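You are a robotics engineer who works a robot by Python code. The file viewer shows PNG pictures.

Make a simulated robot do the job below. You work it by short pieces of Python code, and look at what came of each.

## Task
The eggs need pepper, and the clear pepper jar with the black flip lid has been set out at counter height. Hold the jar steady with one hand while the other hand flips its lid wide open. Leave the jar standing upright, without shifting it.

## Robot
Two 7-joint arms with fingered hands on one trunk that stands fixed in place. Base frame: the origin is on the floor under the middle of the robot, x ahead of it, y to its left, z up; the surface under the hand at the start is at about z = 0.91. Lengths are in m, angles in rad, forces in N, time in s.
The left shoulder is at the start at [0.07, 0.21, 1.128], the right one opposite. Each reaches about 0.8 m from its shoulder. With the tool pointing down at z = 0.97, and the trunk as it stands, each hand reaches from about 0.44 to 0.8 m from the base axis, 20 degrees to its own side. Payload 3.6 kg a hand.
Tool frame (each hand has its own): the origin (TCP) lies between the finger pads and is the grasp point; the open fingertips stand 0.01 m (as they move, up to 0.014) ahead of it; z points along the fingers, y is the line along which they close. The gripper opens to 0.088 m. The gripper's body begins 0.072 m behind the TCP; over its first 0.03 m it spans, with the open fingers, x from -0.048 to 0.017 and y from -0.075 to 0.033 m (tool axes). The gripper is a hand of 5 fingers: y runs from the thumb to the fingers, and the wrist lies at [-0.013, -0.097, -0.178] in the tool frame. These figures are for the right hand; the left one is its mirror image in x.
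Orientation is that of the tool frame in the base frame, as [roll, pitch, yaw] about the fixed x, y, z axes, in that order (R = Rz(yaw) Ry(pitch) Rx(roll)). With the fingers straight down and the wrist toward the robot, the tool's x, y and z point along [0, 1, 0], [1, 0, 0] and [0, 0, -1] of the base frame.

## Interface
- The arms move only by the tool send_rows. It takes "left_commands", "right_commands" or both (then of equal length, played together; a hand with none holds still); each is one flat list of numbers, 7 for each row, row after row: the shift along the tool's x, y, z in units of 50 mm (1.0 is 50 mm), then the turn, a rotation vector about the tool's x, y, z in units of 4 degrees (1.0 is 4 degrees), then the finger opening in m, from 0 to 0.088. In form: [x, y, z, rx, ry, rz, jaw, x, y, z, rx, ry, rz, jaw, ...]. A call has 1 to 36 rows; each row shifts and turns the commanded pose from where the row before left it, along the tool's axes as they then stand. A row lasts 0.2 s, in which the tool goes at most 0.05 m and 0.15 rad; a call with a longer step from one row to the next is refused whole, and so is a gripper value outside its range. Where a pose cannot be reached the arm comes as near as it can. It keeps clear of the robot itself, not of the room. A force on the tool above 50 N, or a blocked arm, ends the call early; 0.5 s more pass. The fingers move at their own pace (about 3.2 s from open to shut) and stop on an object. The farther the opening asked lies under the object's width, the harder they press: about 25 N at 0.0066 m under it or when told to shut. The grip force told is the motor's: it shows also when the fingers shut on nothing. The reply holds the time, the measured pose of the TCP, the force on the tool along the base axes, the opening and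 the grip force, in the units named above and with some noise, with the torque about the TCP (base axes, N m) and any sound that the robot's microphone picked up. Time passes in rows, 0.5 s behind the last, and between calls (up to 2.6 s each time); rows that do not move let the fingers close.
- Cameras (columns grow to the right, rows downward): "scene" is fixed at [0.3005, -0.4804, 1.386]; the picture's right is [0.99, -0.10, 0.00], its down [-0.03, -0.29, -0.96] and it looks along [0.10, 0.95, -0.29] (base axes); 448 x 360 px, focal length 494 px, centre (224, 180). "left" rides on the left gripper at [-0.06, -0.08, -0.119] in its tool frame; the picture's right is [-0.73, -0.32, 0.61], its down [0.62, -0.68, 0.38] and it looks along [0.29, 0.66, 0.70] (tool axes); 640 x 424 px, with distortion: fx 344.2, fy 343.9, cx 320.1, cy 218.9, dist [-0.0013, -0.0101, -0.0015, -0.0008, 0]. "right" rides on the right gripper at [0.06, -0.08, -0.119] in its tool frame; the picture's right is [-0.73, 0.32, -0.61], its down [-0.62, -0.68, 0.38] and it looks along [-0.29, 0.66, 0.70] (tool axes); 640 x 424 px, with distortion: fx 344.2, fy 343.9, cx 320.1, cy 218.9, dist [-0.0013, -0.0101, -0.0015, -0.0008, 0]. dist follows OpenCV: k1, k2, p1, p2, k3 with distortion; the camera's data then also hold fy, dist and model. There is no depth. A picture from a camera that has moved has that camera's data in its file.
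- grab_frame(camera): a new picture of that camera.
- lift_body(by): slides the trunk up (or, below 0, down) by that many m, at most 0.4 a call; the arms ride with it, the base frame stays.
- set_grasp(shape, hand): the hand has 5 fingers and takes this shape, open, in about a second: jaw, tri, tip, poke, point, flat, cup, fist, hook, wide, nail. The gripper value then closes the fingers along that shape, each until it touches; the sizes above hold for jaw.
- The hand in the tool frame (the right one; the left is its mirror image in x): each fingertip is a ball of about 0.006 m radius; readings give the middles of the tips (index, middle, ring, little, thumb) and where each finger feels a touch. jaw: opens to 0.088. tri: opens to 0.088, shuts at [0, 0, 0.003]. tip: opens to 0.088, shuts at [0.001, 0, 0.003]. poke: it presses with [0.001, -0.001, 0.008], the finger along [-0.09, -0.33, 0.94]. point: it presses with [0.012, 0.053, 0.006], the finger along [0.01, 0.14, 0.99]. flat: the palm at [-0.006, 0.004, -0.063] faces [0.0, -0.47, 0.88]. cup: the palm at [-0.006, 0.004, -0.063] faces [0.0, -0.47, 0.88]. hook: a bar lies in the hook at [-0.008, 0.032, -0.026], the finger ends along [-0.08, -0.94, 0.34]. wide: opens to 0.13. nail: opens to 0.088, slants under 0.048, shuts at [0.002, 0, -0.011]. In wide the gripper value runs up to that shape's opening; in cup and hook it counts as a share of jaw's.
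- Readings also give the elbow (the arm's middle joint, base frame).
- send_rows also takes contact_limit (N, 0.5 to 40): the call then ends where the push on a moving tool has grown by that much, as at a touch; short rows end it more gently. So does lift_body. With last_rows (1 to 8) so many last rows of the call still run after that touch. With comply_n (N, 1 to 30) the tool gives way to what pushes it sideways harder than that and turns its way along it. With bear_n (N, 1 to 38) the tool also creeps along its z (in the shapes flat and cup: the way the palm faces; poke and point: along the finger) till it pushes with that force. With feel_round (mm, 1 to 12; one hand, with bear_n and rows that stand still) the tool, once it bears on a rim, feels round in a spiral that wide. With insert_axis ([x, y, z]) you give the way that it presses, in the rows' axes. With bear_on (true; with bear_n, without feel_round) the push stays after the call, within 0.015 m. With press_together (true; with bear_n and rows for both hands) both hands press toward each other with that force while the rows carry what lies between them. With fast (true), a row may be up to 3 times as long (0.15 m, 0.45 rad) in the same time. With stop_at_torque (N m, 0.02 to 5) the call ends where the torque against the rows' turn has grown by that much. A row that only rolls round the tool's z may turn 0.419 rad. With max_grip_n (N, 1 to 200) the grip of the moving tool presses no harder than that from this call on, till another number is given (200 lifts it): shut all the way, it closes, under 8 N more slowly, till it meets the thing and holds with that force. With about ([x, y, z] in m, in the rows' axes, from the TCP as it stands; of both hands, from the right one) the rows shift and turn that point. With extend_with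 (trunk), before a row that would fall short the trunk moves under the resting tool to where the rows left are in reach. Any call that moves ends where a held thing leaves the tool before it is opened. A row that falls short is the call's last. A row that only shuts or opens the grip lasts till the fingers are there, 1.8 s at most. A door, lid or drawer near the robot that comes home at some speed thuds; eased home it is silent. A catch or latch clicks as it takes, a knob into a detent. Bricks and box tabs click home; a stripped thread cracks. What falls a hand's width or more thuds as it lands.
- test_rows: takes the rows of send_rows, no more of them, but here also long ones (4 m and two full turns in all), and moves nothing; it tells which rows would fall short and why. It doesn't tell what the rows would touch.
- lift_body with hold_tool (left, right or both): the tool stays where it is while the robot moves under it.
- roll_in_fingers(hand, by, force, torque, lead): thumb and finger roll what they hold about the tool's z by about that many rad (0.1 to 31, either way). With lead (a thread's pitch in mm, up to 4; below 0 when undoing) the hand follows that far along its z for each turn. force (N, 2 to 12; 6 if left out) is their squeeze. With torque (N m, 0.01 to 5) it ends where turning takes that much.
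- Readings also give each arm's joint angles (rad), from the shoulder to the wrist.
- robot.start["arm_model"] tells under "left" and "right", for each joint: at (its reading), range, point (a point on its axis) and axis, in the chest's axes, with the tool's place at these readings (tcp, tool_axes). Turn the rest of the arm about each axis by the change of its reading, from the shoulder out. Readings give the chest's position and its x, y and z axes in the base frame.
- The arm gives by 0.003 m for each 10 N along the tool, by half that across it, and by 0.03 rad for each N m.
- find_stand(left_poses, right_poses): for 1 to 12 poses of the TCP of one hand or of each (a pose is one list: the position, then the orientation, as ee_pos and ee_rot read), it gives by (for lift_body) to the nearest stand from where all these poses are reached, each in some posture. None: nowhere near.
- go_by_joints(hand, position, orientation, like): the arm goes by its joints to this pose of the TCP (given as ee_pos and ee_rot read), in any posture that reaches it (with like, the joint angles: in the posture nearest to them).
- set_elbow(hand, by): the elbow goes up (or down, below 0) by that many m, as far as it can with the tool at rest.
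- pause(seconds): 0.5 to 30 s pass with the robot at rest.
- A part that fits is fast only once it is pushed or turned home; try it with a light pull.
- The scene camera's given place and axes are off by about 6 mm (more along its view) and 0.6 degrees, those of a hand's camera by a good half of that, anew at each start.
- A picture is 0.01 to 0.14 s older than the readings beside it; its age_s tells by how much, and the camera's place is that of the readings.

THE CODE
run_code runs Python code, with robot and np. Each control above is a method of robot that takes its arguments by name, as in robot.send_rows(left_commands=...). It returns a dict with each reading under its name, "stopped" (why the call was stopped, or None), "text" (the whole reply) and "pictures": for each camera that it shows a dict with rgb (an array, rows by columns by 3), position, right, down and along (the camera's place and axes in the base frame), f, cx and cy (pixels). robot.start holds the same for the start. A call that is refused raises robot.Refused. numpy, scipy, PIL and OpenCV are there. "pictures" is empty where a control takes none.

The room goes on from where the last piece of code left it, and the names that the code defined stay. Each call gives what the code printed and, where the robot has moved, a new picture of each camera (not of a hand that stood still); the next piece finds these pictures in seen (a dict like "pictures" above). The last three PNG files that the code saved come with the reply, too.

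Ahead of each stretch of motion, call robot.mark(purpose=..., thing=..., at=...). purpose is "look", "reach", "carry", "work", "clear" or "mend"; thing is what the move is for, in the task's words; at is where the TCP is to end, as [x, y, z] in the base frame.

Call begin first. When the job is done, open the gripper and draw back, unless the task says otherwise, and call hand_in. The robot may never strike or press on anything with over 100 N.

Request:
begin()

```text
The code runs in /workdir/runs/start0.
clock: 0.0
left_ee_pos: [0.2861, 0.2962, 1.2026]
left_ee_rot: [3.141, 0.003, 1.57]
left_force: [-0.2, 0.3, 0.1]
left_ft_torque: [0.02, 0.01, -0.03]
left_gripper_width: 0.0876
left_grasp_force: 0.1
left_shape: jaw
left_fingertips: [[-0.0053, 0.0489, 0.0026], [0.0096, 0.0505, 0.0027], [0.0236, 0.0503, 0.0004], [0.0364, 0.0473, -0.0162], [0.0001, -0.0502, 0.0014]]
left_joint angles: [0.805, 2.258, 0.033, 2.307, 2.231, -1.283, 0.592]
left_elbow: [-0.0515, 0.4459, 1.2856]
right_ee_pos: [0.411, -0.0204, 1.2327]
right_ee_rot: [3.14, 0.0, 1.571]
right_force: [0.0, 0.0, 0.5]
right_ft_torque: [0.01, 0.02, 0.02]
right_gripper_width: 0.0878
right_grasp_force: 0.0
right_shape: jaw
right_fingertips: [[0.0052, 0.0492, 0.002], [-0.0096, 0.0503, 0.0029], [-0.0238, 0.0498, 0.0], [-0.0357, 0.0483, -0.016], [-0.0004, -0.0502, 0.0006]]
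right_joint angles: [2.649, 0.417, -1.824, 1.827, 1.937, -1.41, 1.332]
right_elbow: [0.2125, -0.3095, 1.3829]
trunk travel left (down, up): [-0.663, 0.277]
chest position: [0.0007, 0.0005, 1.1272]
chest axes: [[1.0, 0.0, -0.0011], [0.0, 1.0, -0.0009], [0.0011, 0.0009, 1.0]]
at 0 s; pictures: scene, right, left
```

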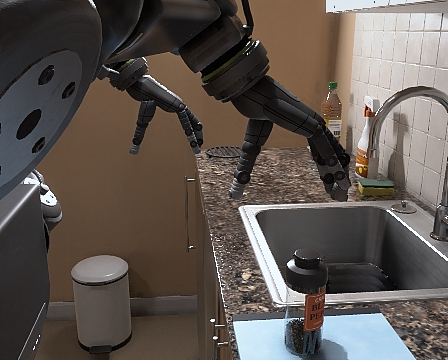

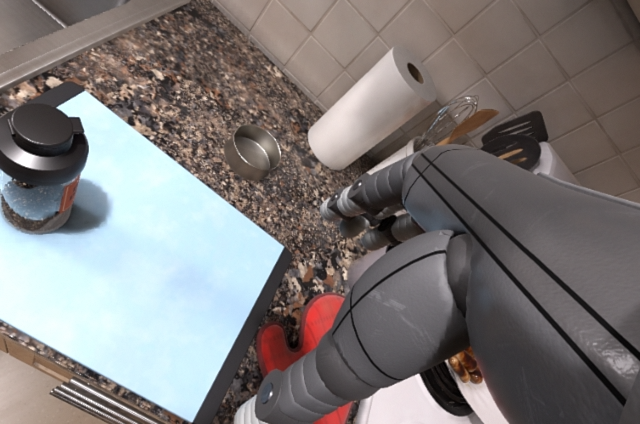

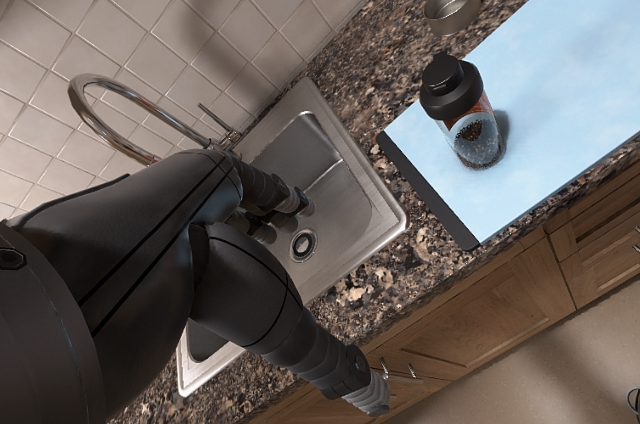

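```python
from PIL import Image
import cv2, json
S=robot.start
for k,v in S.items():
    if k not in('pictures','text'): print(k,v)
P=S['pictures']
for c,p in P.items():
    print(c,{k:v for k,v in p.items() if k!='rgb'})
def crop(p,box,s,name):
    im=Image.fromarray(p['rgb']).crop(box)
    im=im.resize((im.width*s,im.height*s),Image.BICUBIC); im.save(name)
crop(P['scene'],(265,235,350,360),8,'s.png')
crop(P['right'],(0,85,130,245),6,'r.png')
crop(P['left'],(400,40,530,180),7,'l.png')
```

```text
stopped None
clock 0.0
left_ee_pos [0.2861, 0.2962, 1.2026]
left_ee_rot [3.141, 0.003, 1.57]
left_force [-0.2, 0.3, 0.1]
left_ft_torque [0.02, 0.01, -0.03]
left_gripper_width 0.0876
left_grasp_force 0.1
left_shape jaw
left_fingertips [[-0.0053, 0.0489, 0.0026], [0.0096, 0.0505, 0.0027], [0.0236, 0.0503, 0.0004], [0.0364, 0.0473, -0.0162], [0.0001, -0.0502, 0.0014]]
left_joint angles [0.805, 2.258, 0.033, 2.307, 2.231, -1.283, 0.592]
left_elbow [-0.0515, 0.4459, 1.2856]
right_ee_pos [0.411, -0.0204, 1.2327]
right_ee_rot [3.14, 0.0, 1.571]
right_force [0.0, 0.0, 0.5]
right_ft_torque [0.01, 0.02, 0.02]
right_gripper_width 0.0878
right_grasp_force 0.0
right_shape jaw
right_fingertips [[0.0052, 0.0492, 0.002], [-0.0096, 0.0503, 0.0029], [-0.0238, 0.0498, 0.0], [-0.0357, 0.0483, -0.016], [-0.0004, -0.0502, 0.0006]]
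right_joint angles [2.649, 0.417, -1.824, 1.827, 1.937, -1.41, 1.332]
right_elbow [0.2125, -0.3095, 1.3829]
trunk travel left (down, up) [-0.663, 0.277]
chest position [0.0007, 0.0005, 1.1272]
chest axes [[1.0, 0.0, -0.0011], [0.0, 1.0, -0.0009], [0.0011, 0.0009, 1.0]]
arm_model {'left': {'at': [0.80547, 2.25758, 0.03281, 2.3068, 2.22983, -1.28229, 0.59167], 'range': [[-1.15192, 2.96706], [-0.40143, 2.56563], [-2.56563, 2.56563], [0.03491, 2.51327], [-2.86234, 2.86234], [-1.41372, 1.41372], [-3.00197, 3.00197]], 'point': [[0.0687, 0.1413, 0.0004], [0.0687, 0.2092, 0.0004], [0.0266, 0.2804, 0.0409], [-0.0521, 0.4457, 0.1568], [0.0263, 0.4121, 0.2042], [0.186, 0.3062, 0.2543], [0.2192, 0.3063, 0.2104]], 'axis': [[0.0, -1.0, -0.0009], [0.692, -0.0007, 0.7219], [0.4578, -0.7728, -0.4395], [0.5806, 0.6342, -0.5105], [-0.8064, 0.5347, -0.2527], [-0.4446, -0.8298, -0.3372], [-0.6032, -0.0008, 0.7976]], 'slides': [False, False, False, False, False, False, False], 'tcp': [0.2832, 0.2938, 0.0766], 'tool_axes': [[-0.0002, 1.0, 0.0009], [1.0, 0.0002, 0.0018], [0.0018, 0.0009, -1.0]]}, 'right': {'at': [2.64958, 0.41661, -1.82404, 1.82771, 1.93784, -1.40988, 1.33134], 'range': [[-1.15192, 2.96706], [-0.40143, 2.56563], [-2.56563, 2.56563], [0.03491, 2.51327], [-2.86234, 2.86234], [-1.41372, 1.41372], [-3.00197, 3.00197]], 'point': [[0.0687, -0.1434, 0.0001], [0.0687, -0.2113, 0.0], [0.1084, -0.2487, 0.0742], [0.2128, -0.31, 0.254], [0.2543, -0.2254, 0.2798], [0.3103, -0.0355, 0.283], [0.3435, -0.0354, 0.2391]], 'axis': [[0.0, -1.0, -0.0009], [0.8819, 0.0004, -0.4714], [0.4311, -0.4054, 0.8061], [-0.806, 0.2286, 0.546], [0.2828, 0.9591, 0.016], [0.7746, -0.2381, 0.5859], [0.6037, 0.0023, -0.7972]], 'slides': [False, False, False, False, False, False, False], 'tcp': [0.4076, -0.0224, 0.1054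], 'tool_axes': [[-0.0006, 1.0, 0.0024], [1.0, 0.0006, 0.0023], [0.0023, 0.0024, -1.0]]}}
scene {'position': array([ 0.3005, -0.4804,  1.386 ]), 'right': array([ 0.9945, -0.1049,  0.    ]), 'down': array([-0.0308, -0.2922, -0.9559]), 'along': array([ 0.1003,  0.9506, -0.2938]), 'f': 494.5, 'cx': 224.0, 'cy': 180.0, 'age_s': 0.039}
right {'position': array([0.3305, 0.0403, 1.3503]), 'right': array([ 0.3215, -0.7268,  0.6069]), 'down': array([-0.6812, -0.6228, -0.3849]), 'along': array([ 0.6577, -0.2897, -0.6953]), 'f': 344.2, 'cx': 320.1, 'cy': 218.9, 'fy': 343.9, 'dist': array([-0.0013, -0.0101, -0.0015, -0.0008,  0.    ]), 'model': 'radial', 'age_s': 0.027}
left {'position': array([0.2053, 0.2357, 1.3225]), 'right': array([-0.3237, -0.7266, -0.606 ]), 'down': array([-0.6817,  0.6233, -0.3833]), 'along': array([ 0.6562,  0.2891, -0.697 ]), 'f': 344.2, 'cx': 320.1, 'cy': 218.9, 'fy': 343.9, 'dist': array([-0.0013, -0.0101, -0.0015, -0.0008,  0.    ]), 'model': 'radial', 'age_s': 0.044}
at 0 s; pictures: s.png, r.png, l.png
```

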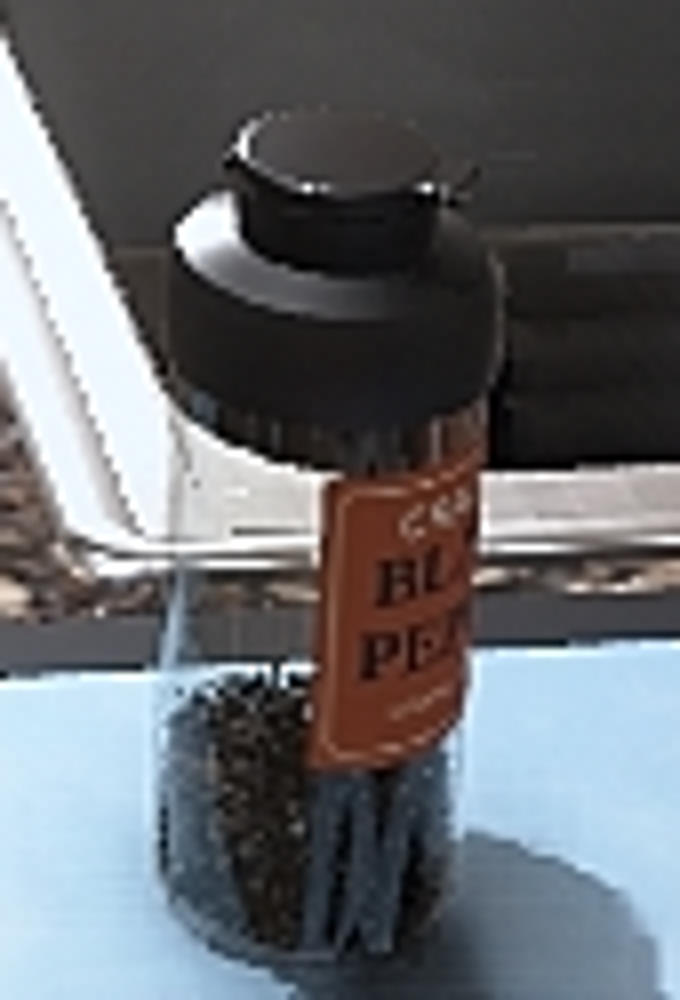

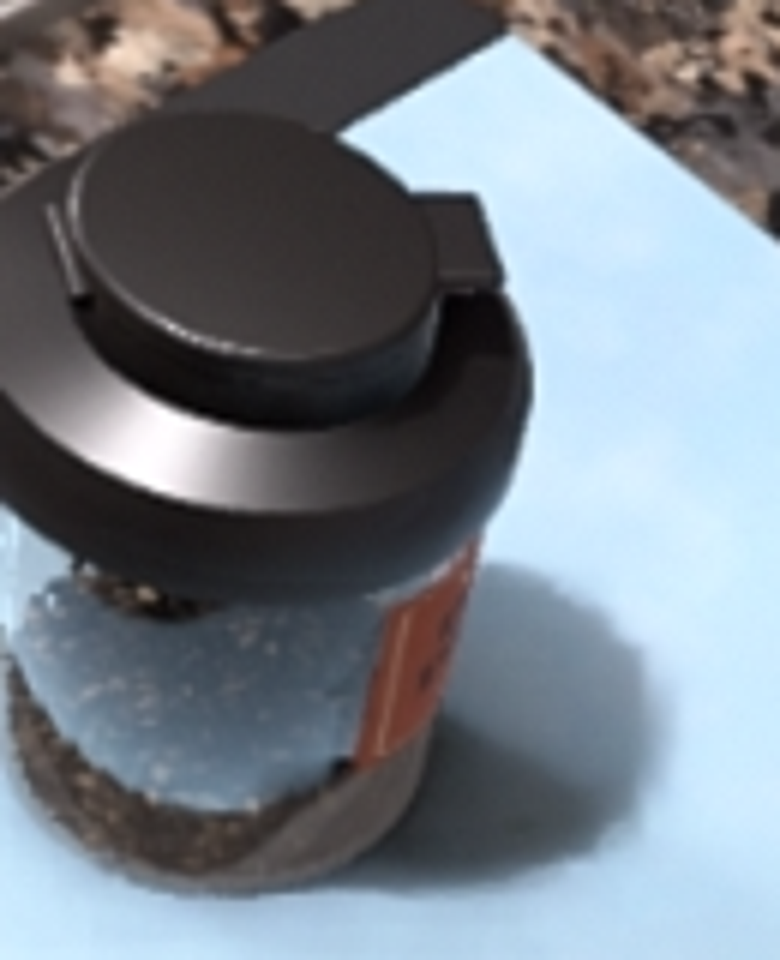

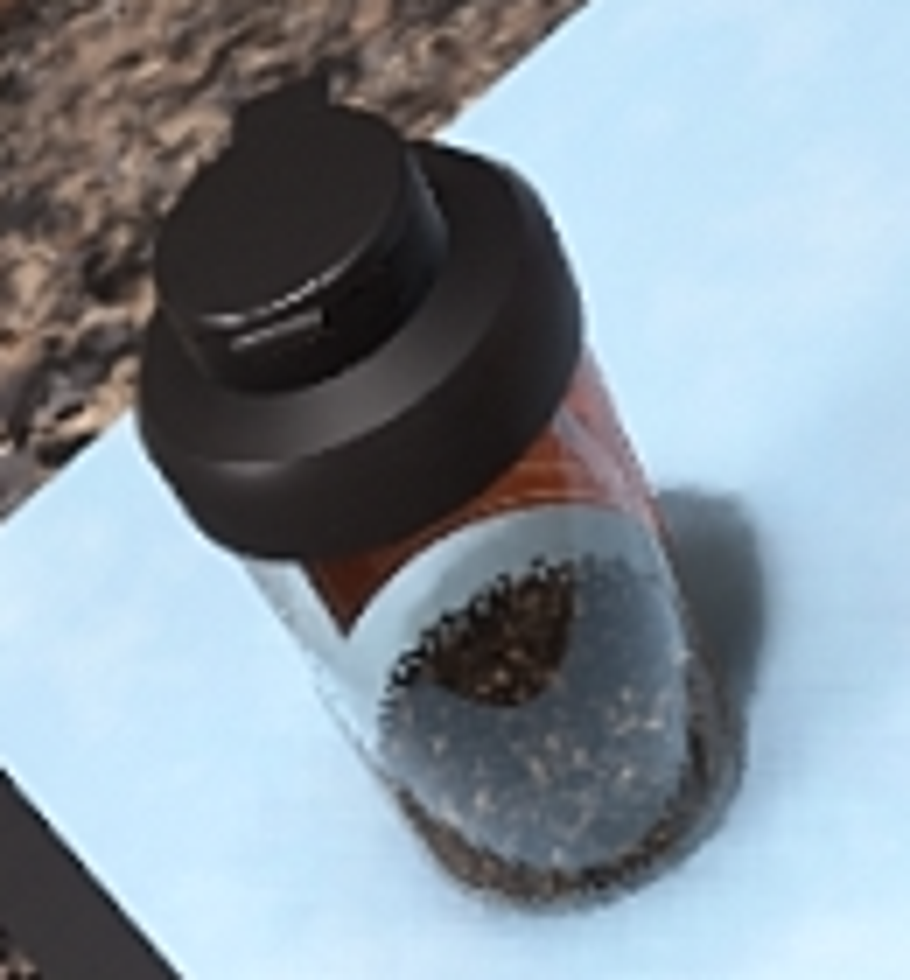

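```python
from scipy.spatial.transform import Rotation as Rot
from scipy.optimize import least_squares
np.set_printoptions(precision=4,suppress=True,linewidth=160)
def KD(p):
    K=np.array([[p['f'],0,p['cx']],[0,p.get('fy',p['f']),p['cy']],[0,0,1.]])
    return K,np.array(p.get('dist',np.zeros(5)),float)
def RC(p): return np.array([p['right'],p['down'],p['along']])
def ray(p,uv):
    K,D=KD(p); n=cv2.undistortPoints(np.array([[uv]],float),K,D)[0,0]
    d=RC(p).T@np.array([n[0],n[1],1]); return np.array(p['position']),d/np.linalg.norm(d)
def proj(p,X):
    K,D=KD(p); X=np.atleast_2d(X); c=(X-p['position'])@RC(p).T
    return cv2.projectPoints(c.astype(float),np.zeros(3),np.zeros(3),K,D)[0][:,0]
def tri(obs):
    A=np.zeros((3,3));b=np.zeros(3);rs=[ray(*o) for o in obs]
    for o,d in rs:
        M=np.eye(3)-np.outer(d,d);A+=M;b+=M@o
    X=np.linalg.solve(A,b)
    return X,[round(float(np.linalg.norm(np.cross(X-o,d))),4) for o,d in rs]
def onz(p,uv,z):
    o,d=ray(p,uv);return o+d*(z-o[2])/d[2]
def avg(cam,n=8):
    fr=[robot.grab_frame(camera=cam)['pictures'][cam] for _ in range(n)]
    p=dict(fr[-1]); p['rgbf']=np.mean([f['rgb'].astype(float) for f in fr],0); p['rgb']=p['rgbf'].round().astype(np.uint8)
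    for k in('position','right','down','along'): p[k]=np.mean([f[k] for f in fr],0)
    return p
A0={c:avg(c) for c in('scene','right','left')}
def cropg(p,box,s,name,g=0.5,pts=None):
    a=p.get('rgbf',p['rgb']).astype(np.float32)[box[1]:box[3],box[0]:box[2]]
    a=cv2.resize(a,None,fx=s,fy=s,interpolation=cv2.INTER_CUBIC).clip(0,255)
    a=np.ascontiguousarray((255*(a/255)**g).astype(np.uint8))
    if pts is not None:
        for u,v in proj(p,pts):
            cv2.circle(a,(int((u-box[0])*s),int((v-box[1])*s)),1,(0,255,0),-1)
    Image.fromarray(a).save(name)
cropg(A0['scene'],(275,240,340,305),14,'s.png')
cropg(A0['right'],(0,90,100,190),10,'r.png')
cropg(A0['left'],(410,42,494,126),12,'l.png')
s=lambda u,v:(P['scene'],(265+u/8,235+v/8)); r=lambda u,v:(P['right'],(u/6,85+v/6)); l=lambda u,v:(P['left'],(400+u/7,40+v/7))
print('top',tri([s(338,148),r(255,232),l(282,212)]),tri([r(255,232),l(282,212)]))
print('tabL',tri([r(475,193),l(236,108)]),'tabR',tri([r(503,280),l(324,70)]))
print('hingeL',tri([r(52,205),l(232,345)]),'hingeR',tri([r(80,297),l(322,317)]))
print('board corner',tri([r(512,35),(P['left'],(383.5,130))]))
```

```text
top (array([0.4856, 0.159 , 1.0729]), [0.0039, 0.0049, 0.0019]) (array([0.4781, 0.1589, 1.0795]), [0.0007, 0.0007])
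tabL (array([0.5034, 0.1506, 1.0772]), [0.001, 0.001]) tabR (array([0.4958, 0.1401, 1.0773]), [0.0014, 0.0014])
hingeL (array([0.4675, 0.1748, 1.0764]), [0.0014, 0.0014]) hingeR (array([0.4607, 0.1649, 1.0757]), [0.0015, 0.0015])
board corner (array([0.6329, 0.2321, 0.9289]), [0.0008, 0.0008])
at 0 s; pictures: s.png, r.png, l.png
```

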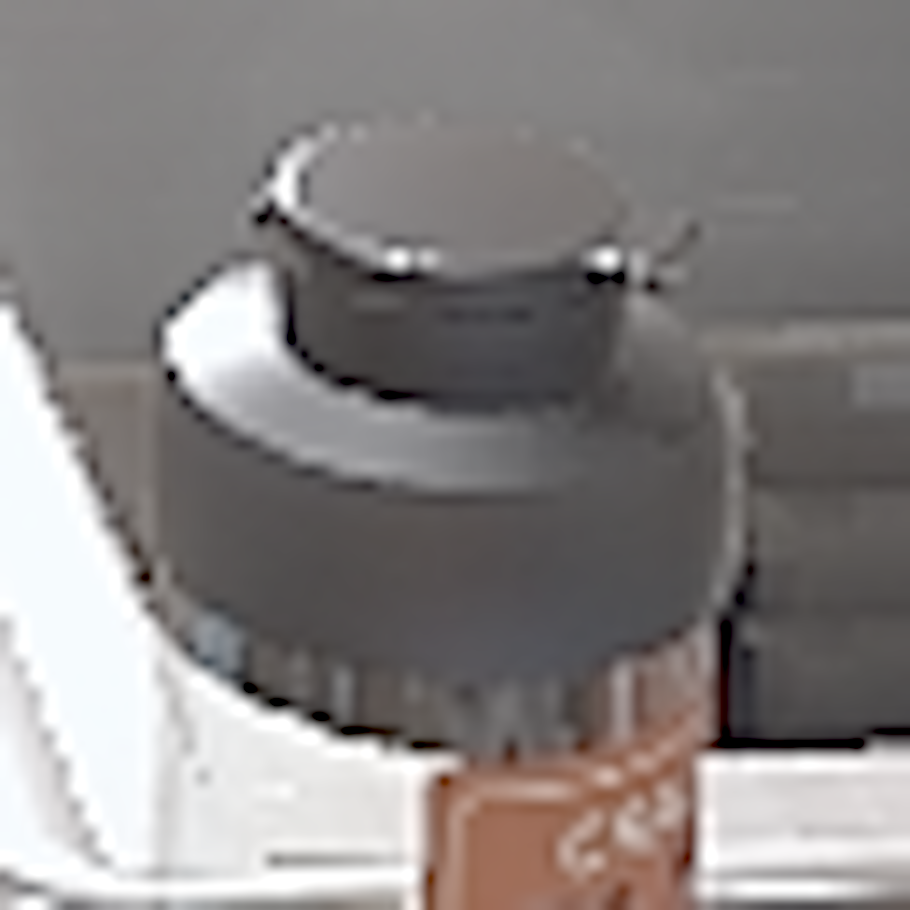

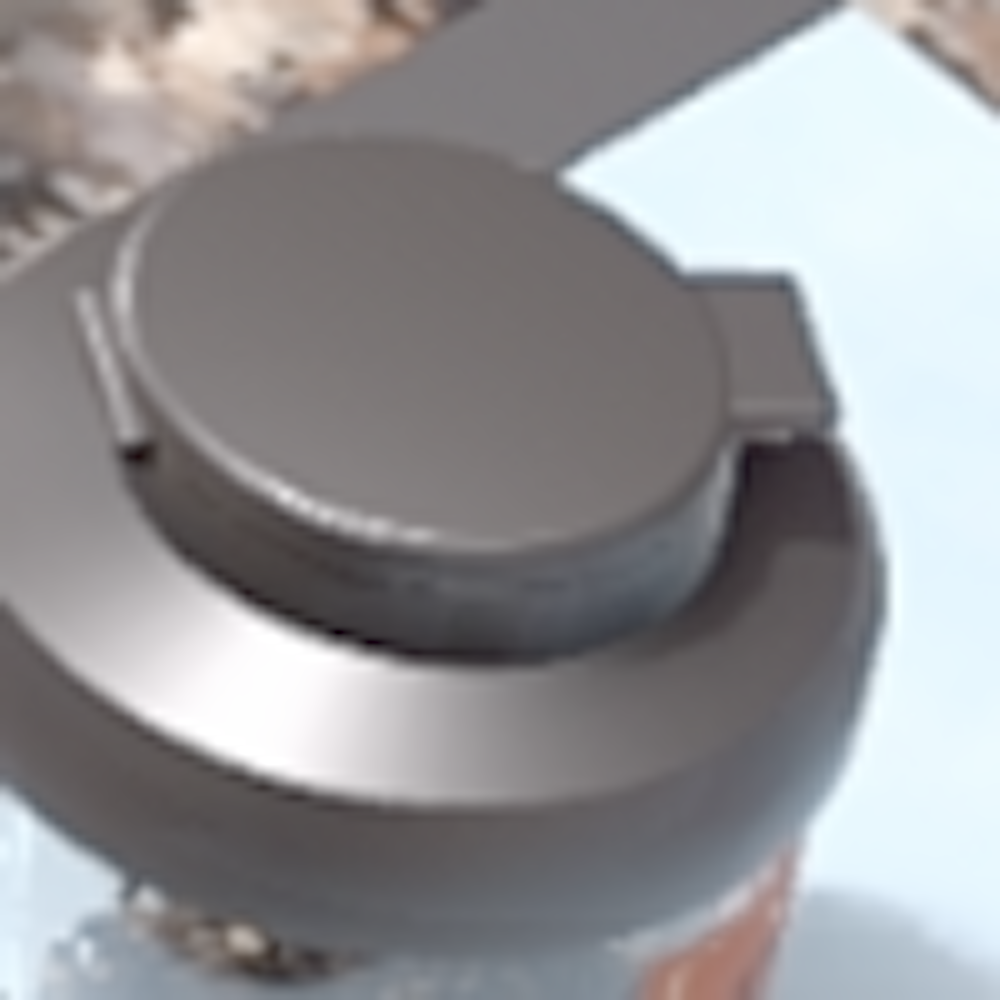

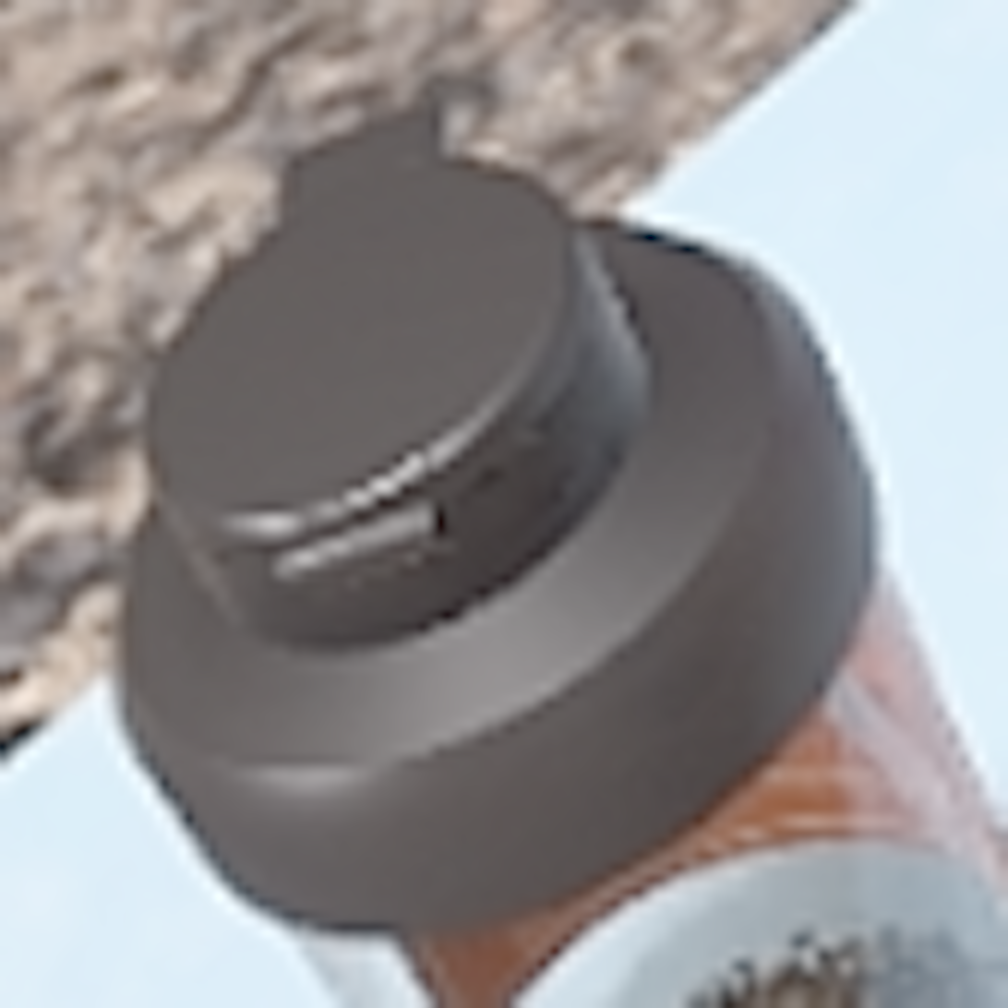

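```python
rr=lambda L:[(u/10,90+v/10) for u,v in L]; ll=lambda L:[(410+u/12,42+v/12) for u,v in L]; ss=lambda L:[(275+u/14,240+v/14) for u,v in L]
r0=lambda L:[(u/6,85+v/6) for u,v in L]; l0=lambda L:[(400+u/7,40+v/7) for u,v in L]; s0=lambda L:[(265+u/8,235+v/8) for u,v in L]
obs={'top':{'right':rr([(120,290),(150,215),(250,150),(360,135),(480,152),(560,182),(640,236),(700,300),(728,380),(700,470),(620,525),(500,548),(400,533),(290,495),(190,425),(140,360)]),
            'left':ll([(150,420),(165,355),(215,290),(265,240),(490,170),(545,200),(575,260),(545,350),(480,425),(410,470),(320,512),(240,525),(175,495)]),
            'scene':ss([(283,185),(320,135),(430,120),(560,150),(625,215),(520,270),(400,262),(320,230)])},
     'neck':{'right':rr([(135,500),(200,570),(330,635),(480,665),(620,640),(700,585)]),'left':ll([(250,630),(330,648),(430,625),(540,560),(620,470),(648,390)]),'scene':ss([(295,345),(350,383),(480,408),(570,395)])},
     'sh':{'right':rr([(10,610),(110,700),(250,775),(430,807),(600,795),(740,735),(830,630)]),'left':ll([(240,765),(340,770),(450,745),(560,690),(660,605),(740,500),(775,400)]),'scene':ss([(168,350),(200,405),(300,465),(430,492),(560,485),(230,268)])},
     'col':{'right':rr([(20,805),(120,875),(300,940),(480,958),(630,940),(750,880),(820,810)]),'left':ll([(240,905),(330,935),(450,925),(570,890),(700,815),(800,715),(865,610)]),'scene':ss([(170,595),(300,660),(480,685),(620,660),(715,615)])},
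     'bot':{'right':r0([(30,810),(110,870),(230,893),(340,870),(410,800)]),'left':l0([(440,860),(530,908),(620,895),(700,835),(740,770)]),'scene':s0([(170,915),(230,955),(320,968),(400,955)])}}
pts={'tabL':{'right':rr([(792,275)]),'left':ll([(285,165)])},'tabR':{'right':rr([(835,405)]),'left':ll([(435,97)])},
     'hL':{'right':rr([(82,290)]),'left':ll([(275,572)])},'hR':{'right':rr([(135,450)]),'left':ll([(438,522)])}}
names=list(obs)
def unpack(x):
    C=x[:2];ang=x[2];rz={n:x[3+2*i:5+2*i] for i,n in enumerate(names)}
    tl,tw,tz,hl,hw,hz=x[13:19]
    cams={}
    for i,c in enumerate(('right','left','scene')):
        p=dict(A0[c]);e=x[19+6*i:25+6*i];Rm=Rot.from_rotvec(e[3:]).as_matrix()
        p['position']=p['position']+e[:3]
        for k in('right','down','along'):p[k]=Rm@p[k]
        p['cx']=p['cx'];cams[c]=p
    u=np.array([np.cos(ang),np.sin(ang),0]);w=np.array([-u[1],u[0],0]);c3=np.r_[C,0];Z=np.array([0,0,1.])
    Q={'tabL':c3+u*tl+w*tw+Z*tz,'tabR':c3+u*tl-w*tw+Z*tz,'hL':c3-u*hl+w*hw+Z*hz,'hR':c3-u*hl-w*hw+Z*hz}
    return C,rz,cams,Q
def res(x):
    C,rz,cams,Q=unpack(x);o=[]
    for n in names:
        for c,L in obs[n].items():
            for uv in L:
                X=onz(cams[c],uv,rz[n][1]);d=X[:2]-C;Y=np.r_[C+d/np.linalg.norm(d)*rz[n][0],rz[n][1]]
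                o.append(np.sign(np.linalg.norm(d)-rz[n][0])*np.linalg.norm(proj(cams[c],Y)[0]-uv)/0.7)
    for n in pts:
        for c,L in pts[n].items(): o+=list((proj(cams[c],Q[n])[0]-L[0])/0.7)
    for i,(a,b) in enumerate(((.002,.004),(.002,.004),(.005,.007))):
        e=x[19+6*i:25+6*i];o+=list(e[:3]/a)+list(e[3:]/b)
    return np.array(o)
x0=np.r_[.478,.159,-.6,.017,1.078,.017,1.062,.03,1.055,.03,1.035,.028,.925,.025,.006,1.077,.018,.006,1.075,np.zeros(18)]
F=least_squares(res,x0,x_scale=0.01)
C,rz,cams,Q=unpack(F.x);print(C,np.degrees(F.x[2]),rz,F.x[13:19],F.x[19:].reshape(3,6),np.std(F.fun))
print(np.sqrt(np.diag(np.linalg.inv(F.jac.T@F.jac)))[:19])
th=np.linspace(0,6.283,60)
JP=np.vstack([np.c_[C[0]+r_*np.cos(th),C[1]+r_*np.sin(th),z_+0*th] for r_,z_ in rz.values()]+[np.array(list(Q.values()))])
cropg(cams['scene'],(265,235,350,360),8,'s.png',pts=JP);cropg(cams['right'],(0,85,130,245),6,'r.png',pts=JP);cropg(cams['left'],(400,40,530,180),7,'l.png',pts=JP)
```

```text
[0.4838 0.1575] -35.38185293218411 {'top': array([0.0175, 1.0759]), 'neck': array([0.0189, 1.0617]), 'sh': array([0.0281, 1.057 ]), 'col': array([0.0312, 1.0377]), 'bot': array([0.0282, 0.9243])} [0.0238 0.0061 1.0755 0.0189 0.0066 1.0726] [[ 0.0043 -0.0008 -0.0041  0.0029 -0.0036 -0.0028]
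 [-0.0041 -0.0001  0.0042  0.0017  0.0013 -0.0011]
 [-0.0016  0.0055 -0.0007  0.0005 -0.0021  0.004 ]] 0.6554863801554106
[0.0026 0.0017 0.0144 0.0002 0.0029 0.0004 0.003  0.0004 0.0031 0.0005 0.0031 0.0007 0.004  0.0005 0.0003 0.003  0.0004 0.0003 0.0029]
at 0 s; pictures: s.png, r.png, l.png
```

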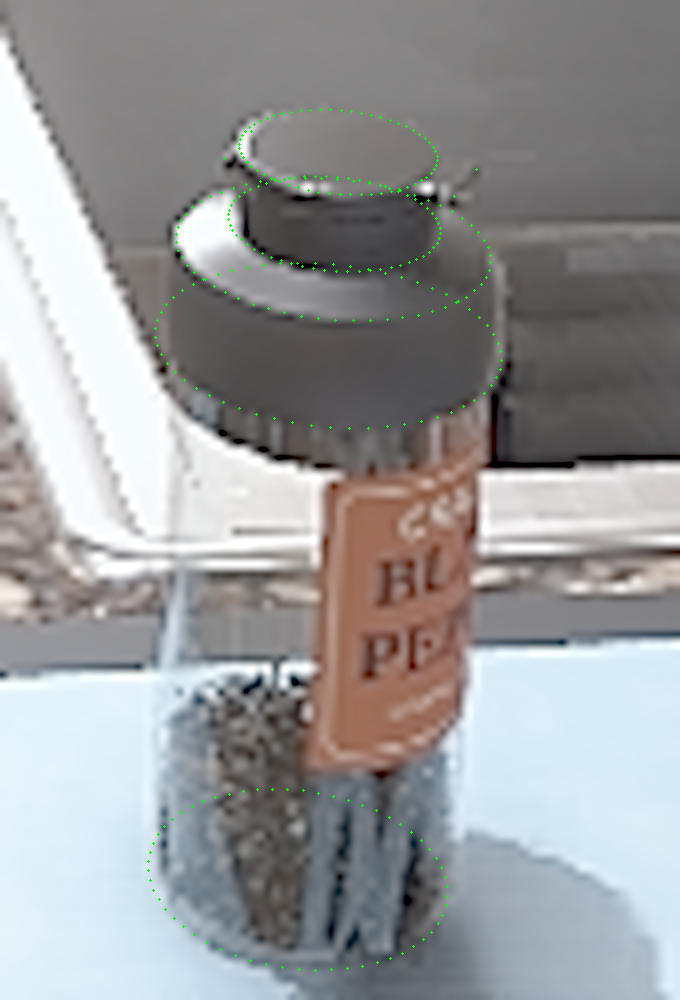

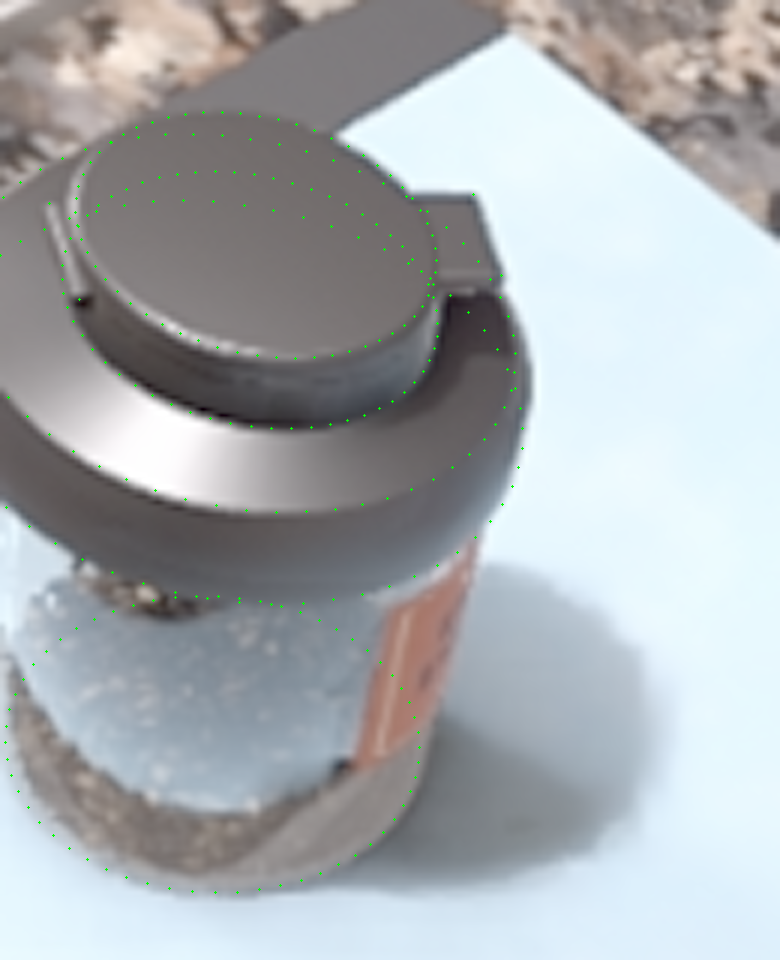

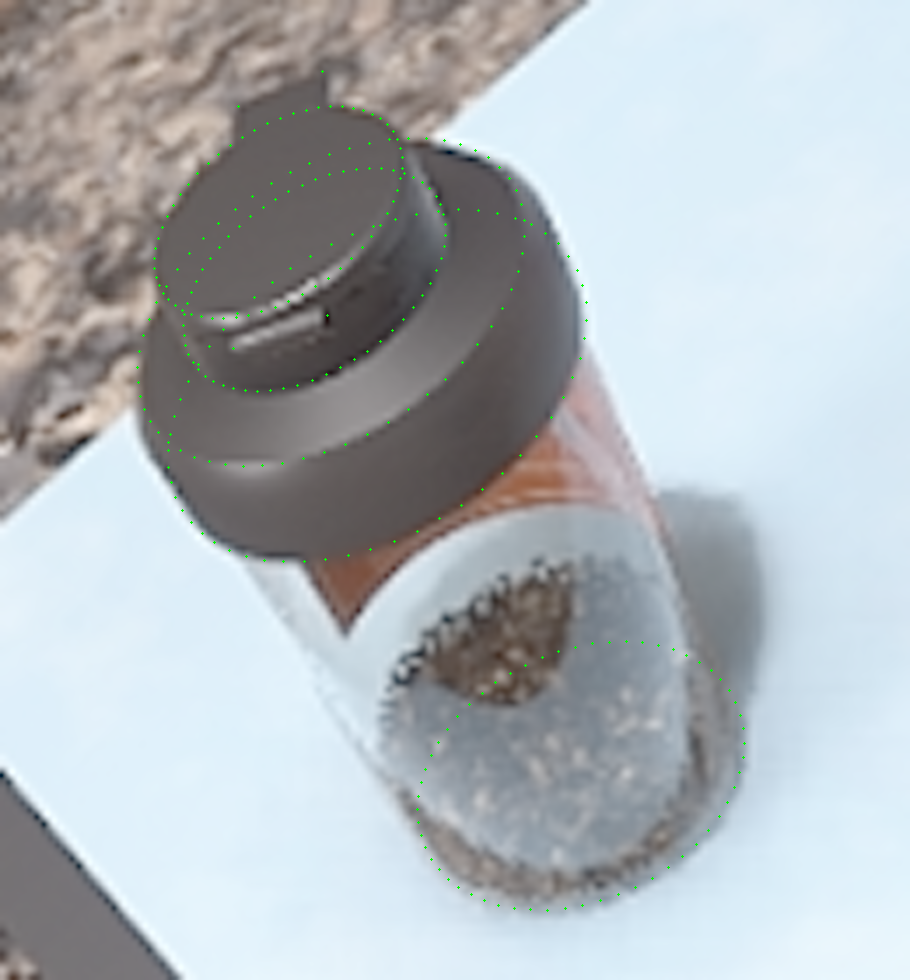

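```python
def pose(r,h): return np.array(r[h+'_ee_pos']),Rot.from_euler('xyz',r[h+'_ee_rot']).as_matrix()
def tips(r,h):
    p,R=pose(r,h);return p+np.array(r[h+'_fingertips'])@R.T
cropg(A0['scene'],(190,40,370,210),6,'s.png',pts=tips(S,'right'))
cropg(A0['right'],(230,130,470,424),4,'r.png',g=.7,pts=tips(S,'right'))
cropg(A0['left'],(190,130,420,424),4,'l.png',pts=tips(S,'left'))
Z=np.array([0,0,1.])
def side(hand,head,down=0,roll=0):
    h=np.radians(head);d=np.radians(down)
    z=np.array([np.cos(h)*np.cos(d),np.sin(h)*np.cos(d),-np.sin(d)])
    y=np.array([-np.sin(h),np.cos(h),0])*(1 if hand=='left' else -1)
    R=np.c_[np.cross(y,z),y,z]
    return R@Rot.from_rotvec([0,0,np.radians(roll)]).as_matrix()
def rows_from(p,R,poses,jaws):
    out=[]
    if np.isscalar(jaws): jaws=[jaws]*len(poses)
    for (q,Q_),j in zip(poses,jaws):
        out+=list(R.T@(q-p)/0.05)+list(np.degrees(Rot.from_matrix(R.T@Q_).as_rotvec())/4)+[j];p,R=q,Q_
    return [float(v) for v in out]
def interp(p,R,q,Q_,n,via=None,ease=True):
    rv=Rot.from_matrix(R.T@Q_).as_rotvec();o=[]
    for i in range(1,n+1):
        t=i/n
        if ease:t=0.5*t+0.5*(3*t*t-2*t**3)
        x=p+(q-p)*t if via is None else (1-t)**2*p+2*t*(1-t)*np.array(via)+t*t*q
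        o.append((x,R@Rot.from_rotvec(rv*t).as_matrix()))
    return o
AM=S['arm_model']
def fk(h,q):
    m=AM[h];T=np.eye(4);pts_=[]
    for a,pt,ax,qq in zip(m['at'],m['point'],m['axis'],q):
        pts_.append((T@np.r_[pt,1])[:3])
        ax=np.array(ax)/np.linalg.norm(ax);Rm=Rot.from_rotvec(ax*(qq-a)).as_matrix();M=np.eye(4);M[:3,:3]=Rm;M[:3,3]=pt-Rm@np.array(pt);T=T@M
    ch=np.array(S['chest position'])
    return (T@np.r_[m['tcp'],1])[:3]+ch,T[:3,:3]@np.array(m['tool_axes']).T,np.array(pts_)+ch
JC=np.array([0.482,0.158,0])
pL,RL=pose(S,'left');pR,RR=pose(S,'right')
for head in(-50,-70,-90):
  for dn in(0,12):
    Rg=side('left',head,dn);g=JC+Z*1.0;pre=g-0.07*Rg[:,2]
    ps=interp(pL,RL,pre,Rg,22)+interp(pre,Rg,g,Rg,4)
    print('L',head,dn,robot.test_rows(left_commands=rows_from(pL,RL,ps,.088))['text'])
for head in(80,100,120):
    Rg=side('right',head,0);g=np.array([.501,.144,1.067])-Rg@np.array([.012,.052,0]);pre=g-0.05*Rg[:,2]
    ps=interp(pR,RR,pre,Rg,22)+interp(pre,Rg,g,Rg,4)
    print('R',head,robot.test_rows(right_commands=rows_from(pR,RR,ps,.088))['text'])
```

```text
L -50 0 left hand would fall short: row 8, 9, 10, 11, 12, 13, 14, 15, 16, 17, 18, 19, 20, 21, 23, 24, 25, 26 (row 8: joint 4 at its end (1 is at the shoulder); short by 0.011 m and 0.07 rad; another posture of the arm reaches the last pose; with extend_with the robot looks for a place from which the rows are in reach)
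left fingertips at the last pose, as now bent (base frame): [[0.519, 0.188, 1.005], [0.521, 0.187, 0.991], [0.519, 0.19, 0.977], [0.507, 0.201, 0.965], [0.443, 0.125, 1.0]]
L -50 12 left hand would fall short: row 8, 9, 10, 11, 12, 13, 14, 15, 16, 17, 18, 19, 20, 21, 22, 23, 24, 25, 26 (row 8: joint 4 at its end (1 is at the shoulder); short by 0.004 m and 0.017 rad; another posture of the arm reaches the last pose; with extend_with the robot looks for a place from which the rows are in reach)
left fingertips at the last pose, as now bent (base frame): [[0.52, 0.187, 1.005], [0.52, 0.189, 0.991], [0.516, 0.193, 0.978], [0.502, 0.206, 0.969], [0.443, 0.125, 1.0]]
L -70 0 every row is in reach
left fingertips at the last pose, as now bent (base frame): [[0.527, 0.172, 1.006], [0.528, 0.172, 0.992], [0.527, 0.175, 0.978], [0.52, 0.189, 0.965], [0.434, 0.139, 1.001]]
L -70 12 every row is in reach
left fingertips at the last pose, as now bent (base frame): [[0.528, 0.172, 1.005], [0.528, 0.174, 0.991], [0.526, 0.179, 0.978], [0.518, 0.196, 0.969], [0.434, 0.139, 1.0]]
L -90 0 left hand would fall short: row 18, 19, 20, 21, 22, 23, 24, 25, 26 (row 18: joint 5 at its end (1 is at the shoulder); short by 0.01 m and 0.052 rad; another posture of the arm reaches the last pose; with extend_with the robot looks for a place from which the rows are in reach)
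left fingertips at the last pose, as now bent (base frame): [[0.529, 0.155, 1.006], [0.53, 0.154, 0.992], [0.53, 0.158, 0.978], [0.528, 0.174, 0.965], [0.43, 0.156, 1.001]]
L -90 12 every row is in reach
left fingertips at the last pose, as now bent (base frame): [[0.529, 0.154, 1.005], [0.53, 0.156, 0.991], [0.53, 0.162, 0.978], [0.528, 0.181, 0.969], [0.43, 0.156, 1.0]]
R 80 every row is in reach
right fingertips at the last pose, as now bent (base frame): [[0.496, 0.146, 1.06], [0.497, 0.147, 1.046], [0.497, 0.144, 1.032], [0.492, 0.128, 1.019], [0.399, 0.162, 1.055]]
R 100 every row is in reach
right fingertips at the last pose, as now bent (base frame): [[0.496, 0.145, 1.06], [0.496, 0.146, 1.046], [0.497, 0.143, 1.032], [0.498, 0.127, 1.019], [0.398, 0.127, 1.055]]
R 120 every row is in reach
right fingertips at the last pose, as now bent (base frame): [[0.495, 0.143, 1.06], [0.496, 0.145, 1.046], [0.497, 0.142, 1.032], [0.504, 0.127, 1.019], [0.41, 0.093, 1.055]]
at 0 s; pictures: scene, s.png, r.png, l.png
```

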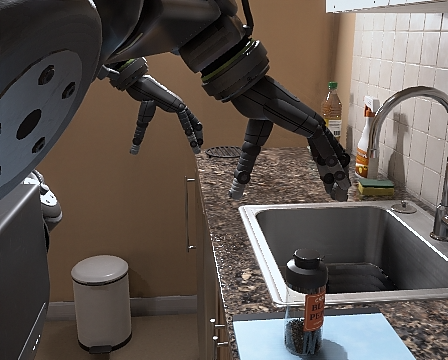

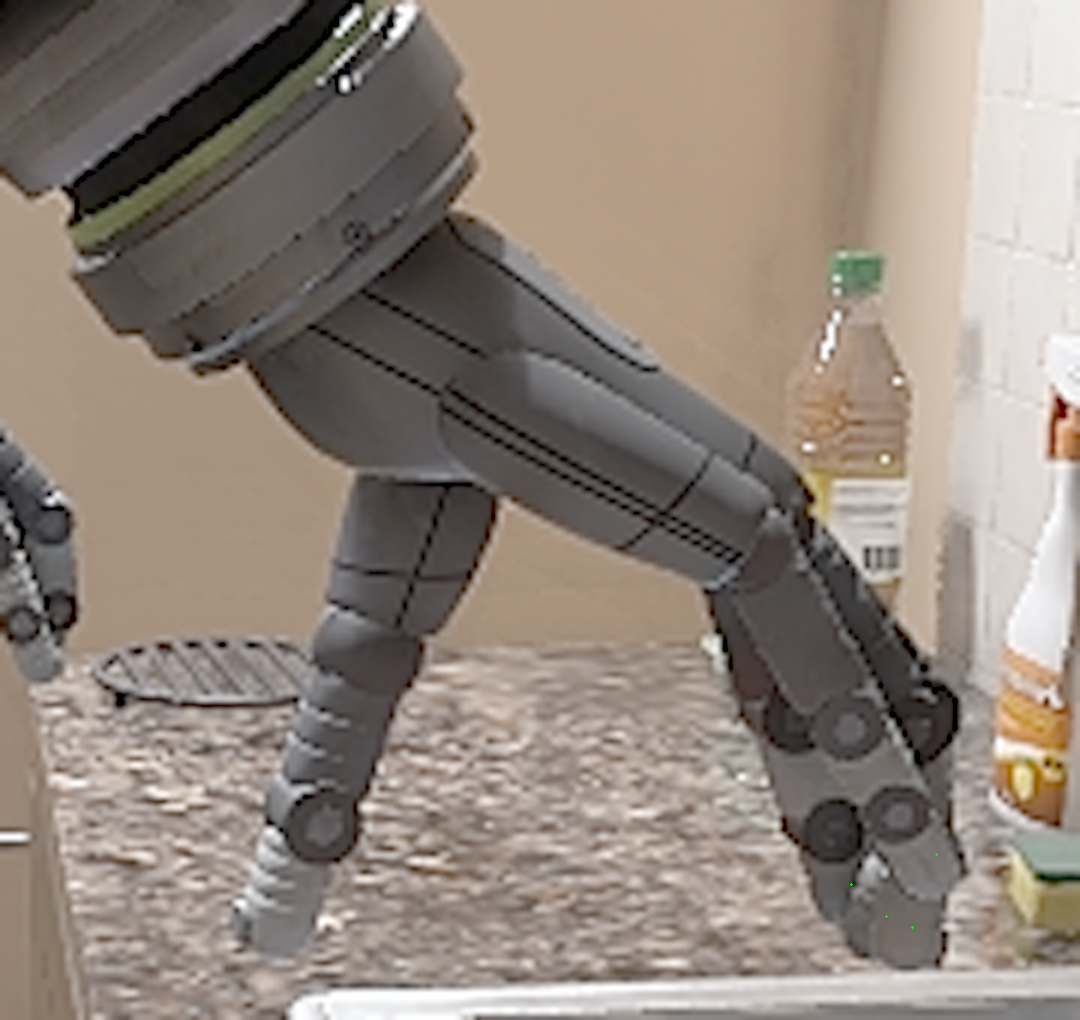

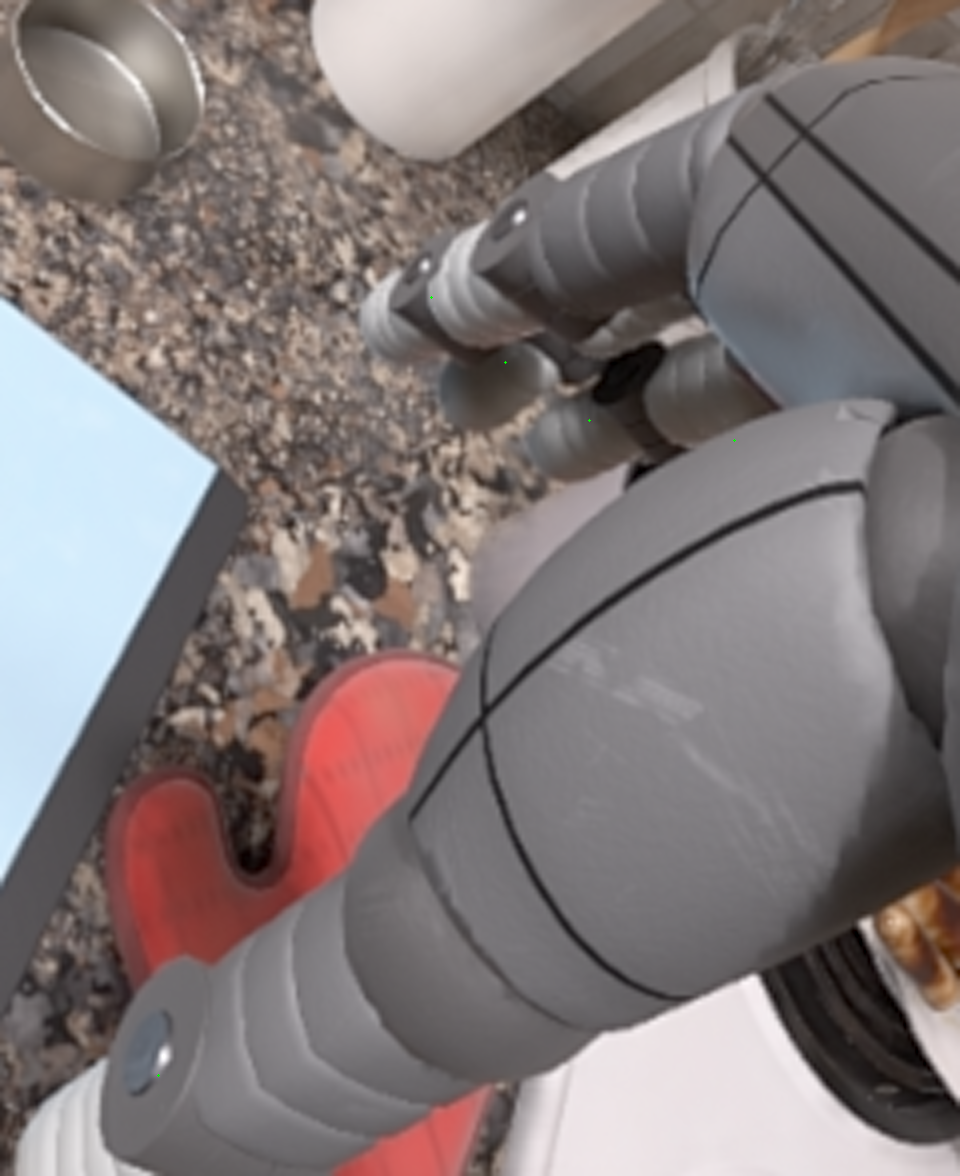

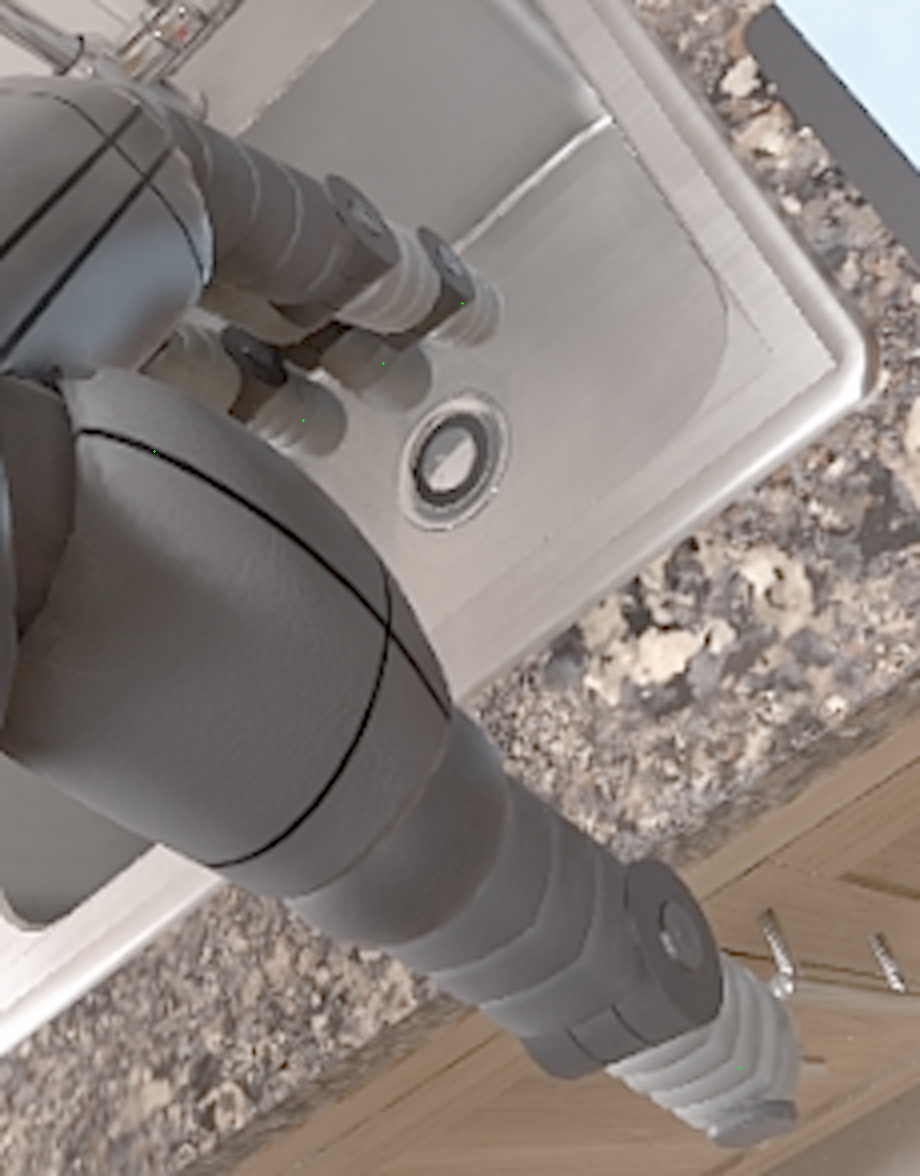

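```python
robot.mark(purpose='reach',thing="pepper jar's black flip lid",at=[0.51,0.09,1.13])
r1=robot.set_grasp(shape='point',hand='right');print(r1['text'])
A1={c:avg(c,4) for c in('scene','right')}
cropg(A1['scene'],(190,40,370,210),6,'s.png',pts=tips(r1,'right'))
cropg(A1['right'],(200,130,470,424),4,'r.png',g=.7,pts=tips(r1,'right'))
```

```text
clock: 1.6
left_ee_pos: [0.2863, 0.2964, 1.2029]
left_ee_rot: [-3.14, 0.003, 1.57]
left_force: [0.5, -0.8, 0.1]
left_ft_torque: [-0.02, 0.02, 0.03]
left_gripper_width: 0.0876
left_grasp_force: 0.1
left_shape: jaw
left_fingertips: [[-0.0053, 0.0489, 0.0026], [0.0096, 0.0505, 0.0027], [0.0236, 0.0503, 0.0004], [0.0364, 0.0473, -0.0162], [0.0001, -0.0502, 0.0014]]
left_joint angles: [0.803, 2.257, 0.033, 2.304, 2.231, -1.283, 0.59]
left_elbow: [-0.0496, 0.4487, 1.2835]
right_ee_pos: [0.4112, -0.0202, 1.2332]
right_ee_rot: [-3.141, 0.0, 1.571]
right_force: [-0.3, -0.3, -0.4]
right_ft_torque: [-0.02, 0.05, -0.02]
right_gripper_width: 0.0003
right_grasp_force: 0.0
right_shape: point
right_fingertips: [[0.0122, 0.0564, -0.0007], [-0.0074, -0.007, -0.0432], [-0.0213, -0.0095, -0.0509], [-0.0319, -0.0096, -0.0512], [0.0167, 0.0289, -0.0233]]
right_joint angles: [2.649, 0.415, -1.824, 1.824, 1.939, -1.412, 1.328]
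right_elbow: [0.2149, -0.3071, 1.3849]
trunk travel left (down, up): [-0.663, 0.277]
chest position: [0.0006, 0.0005, 1.1272]
chest axes: [[1.0, 0.0, -0.0011], [0.0, 1.0, -0.0009], [0.0011, 0.0009, 1.0]]
at 2 s; pictures: scene, right, s.png, r.png
```

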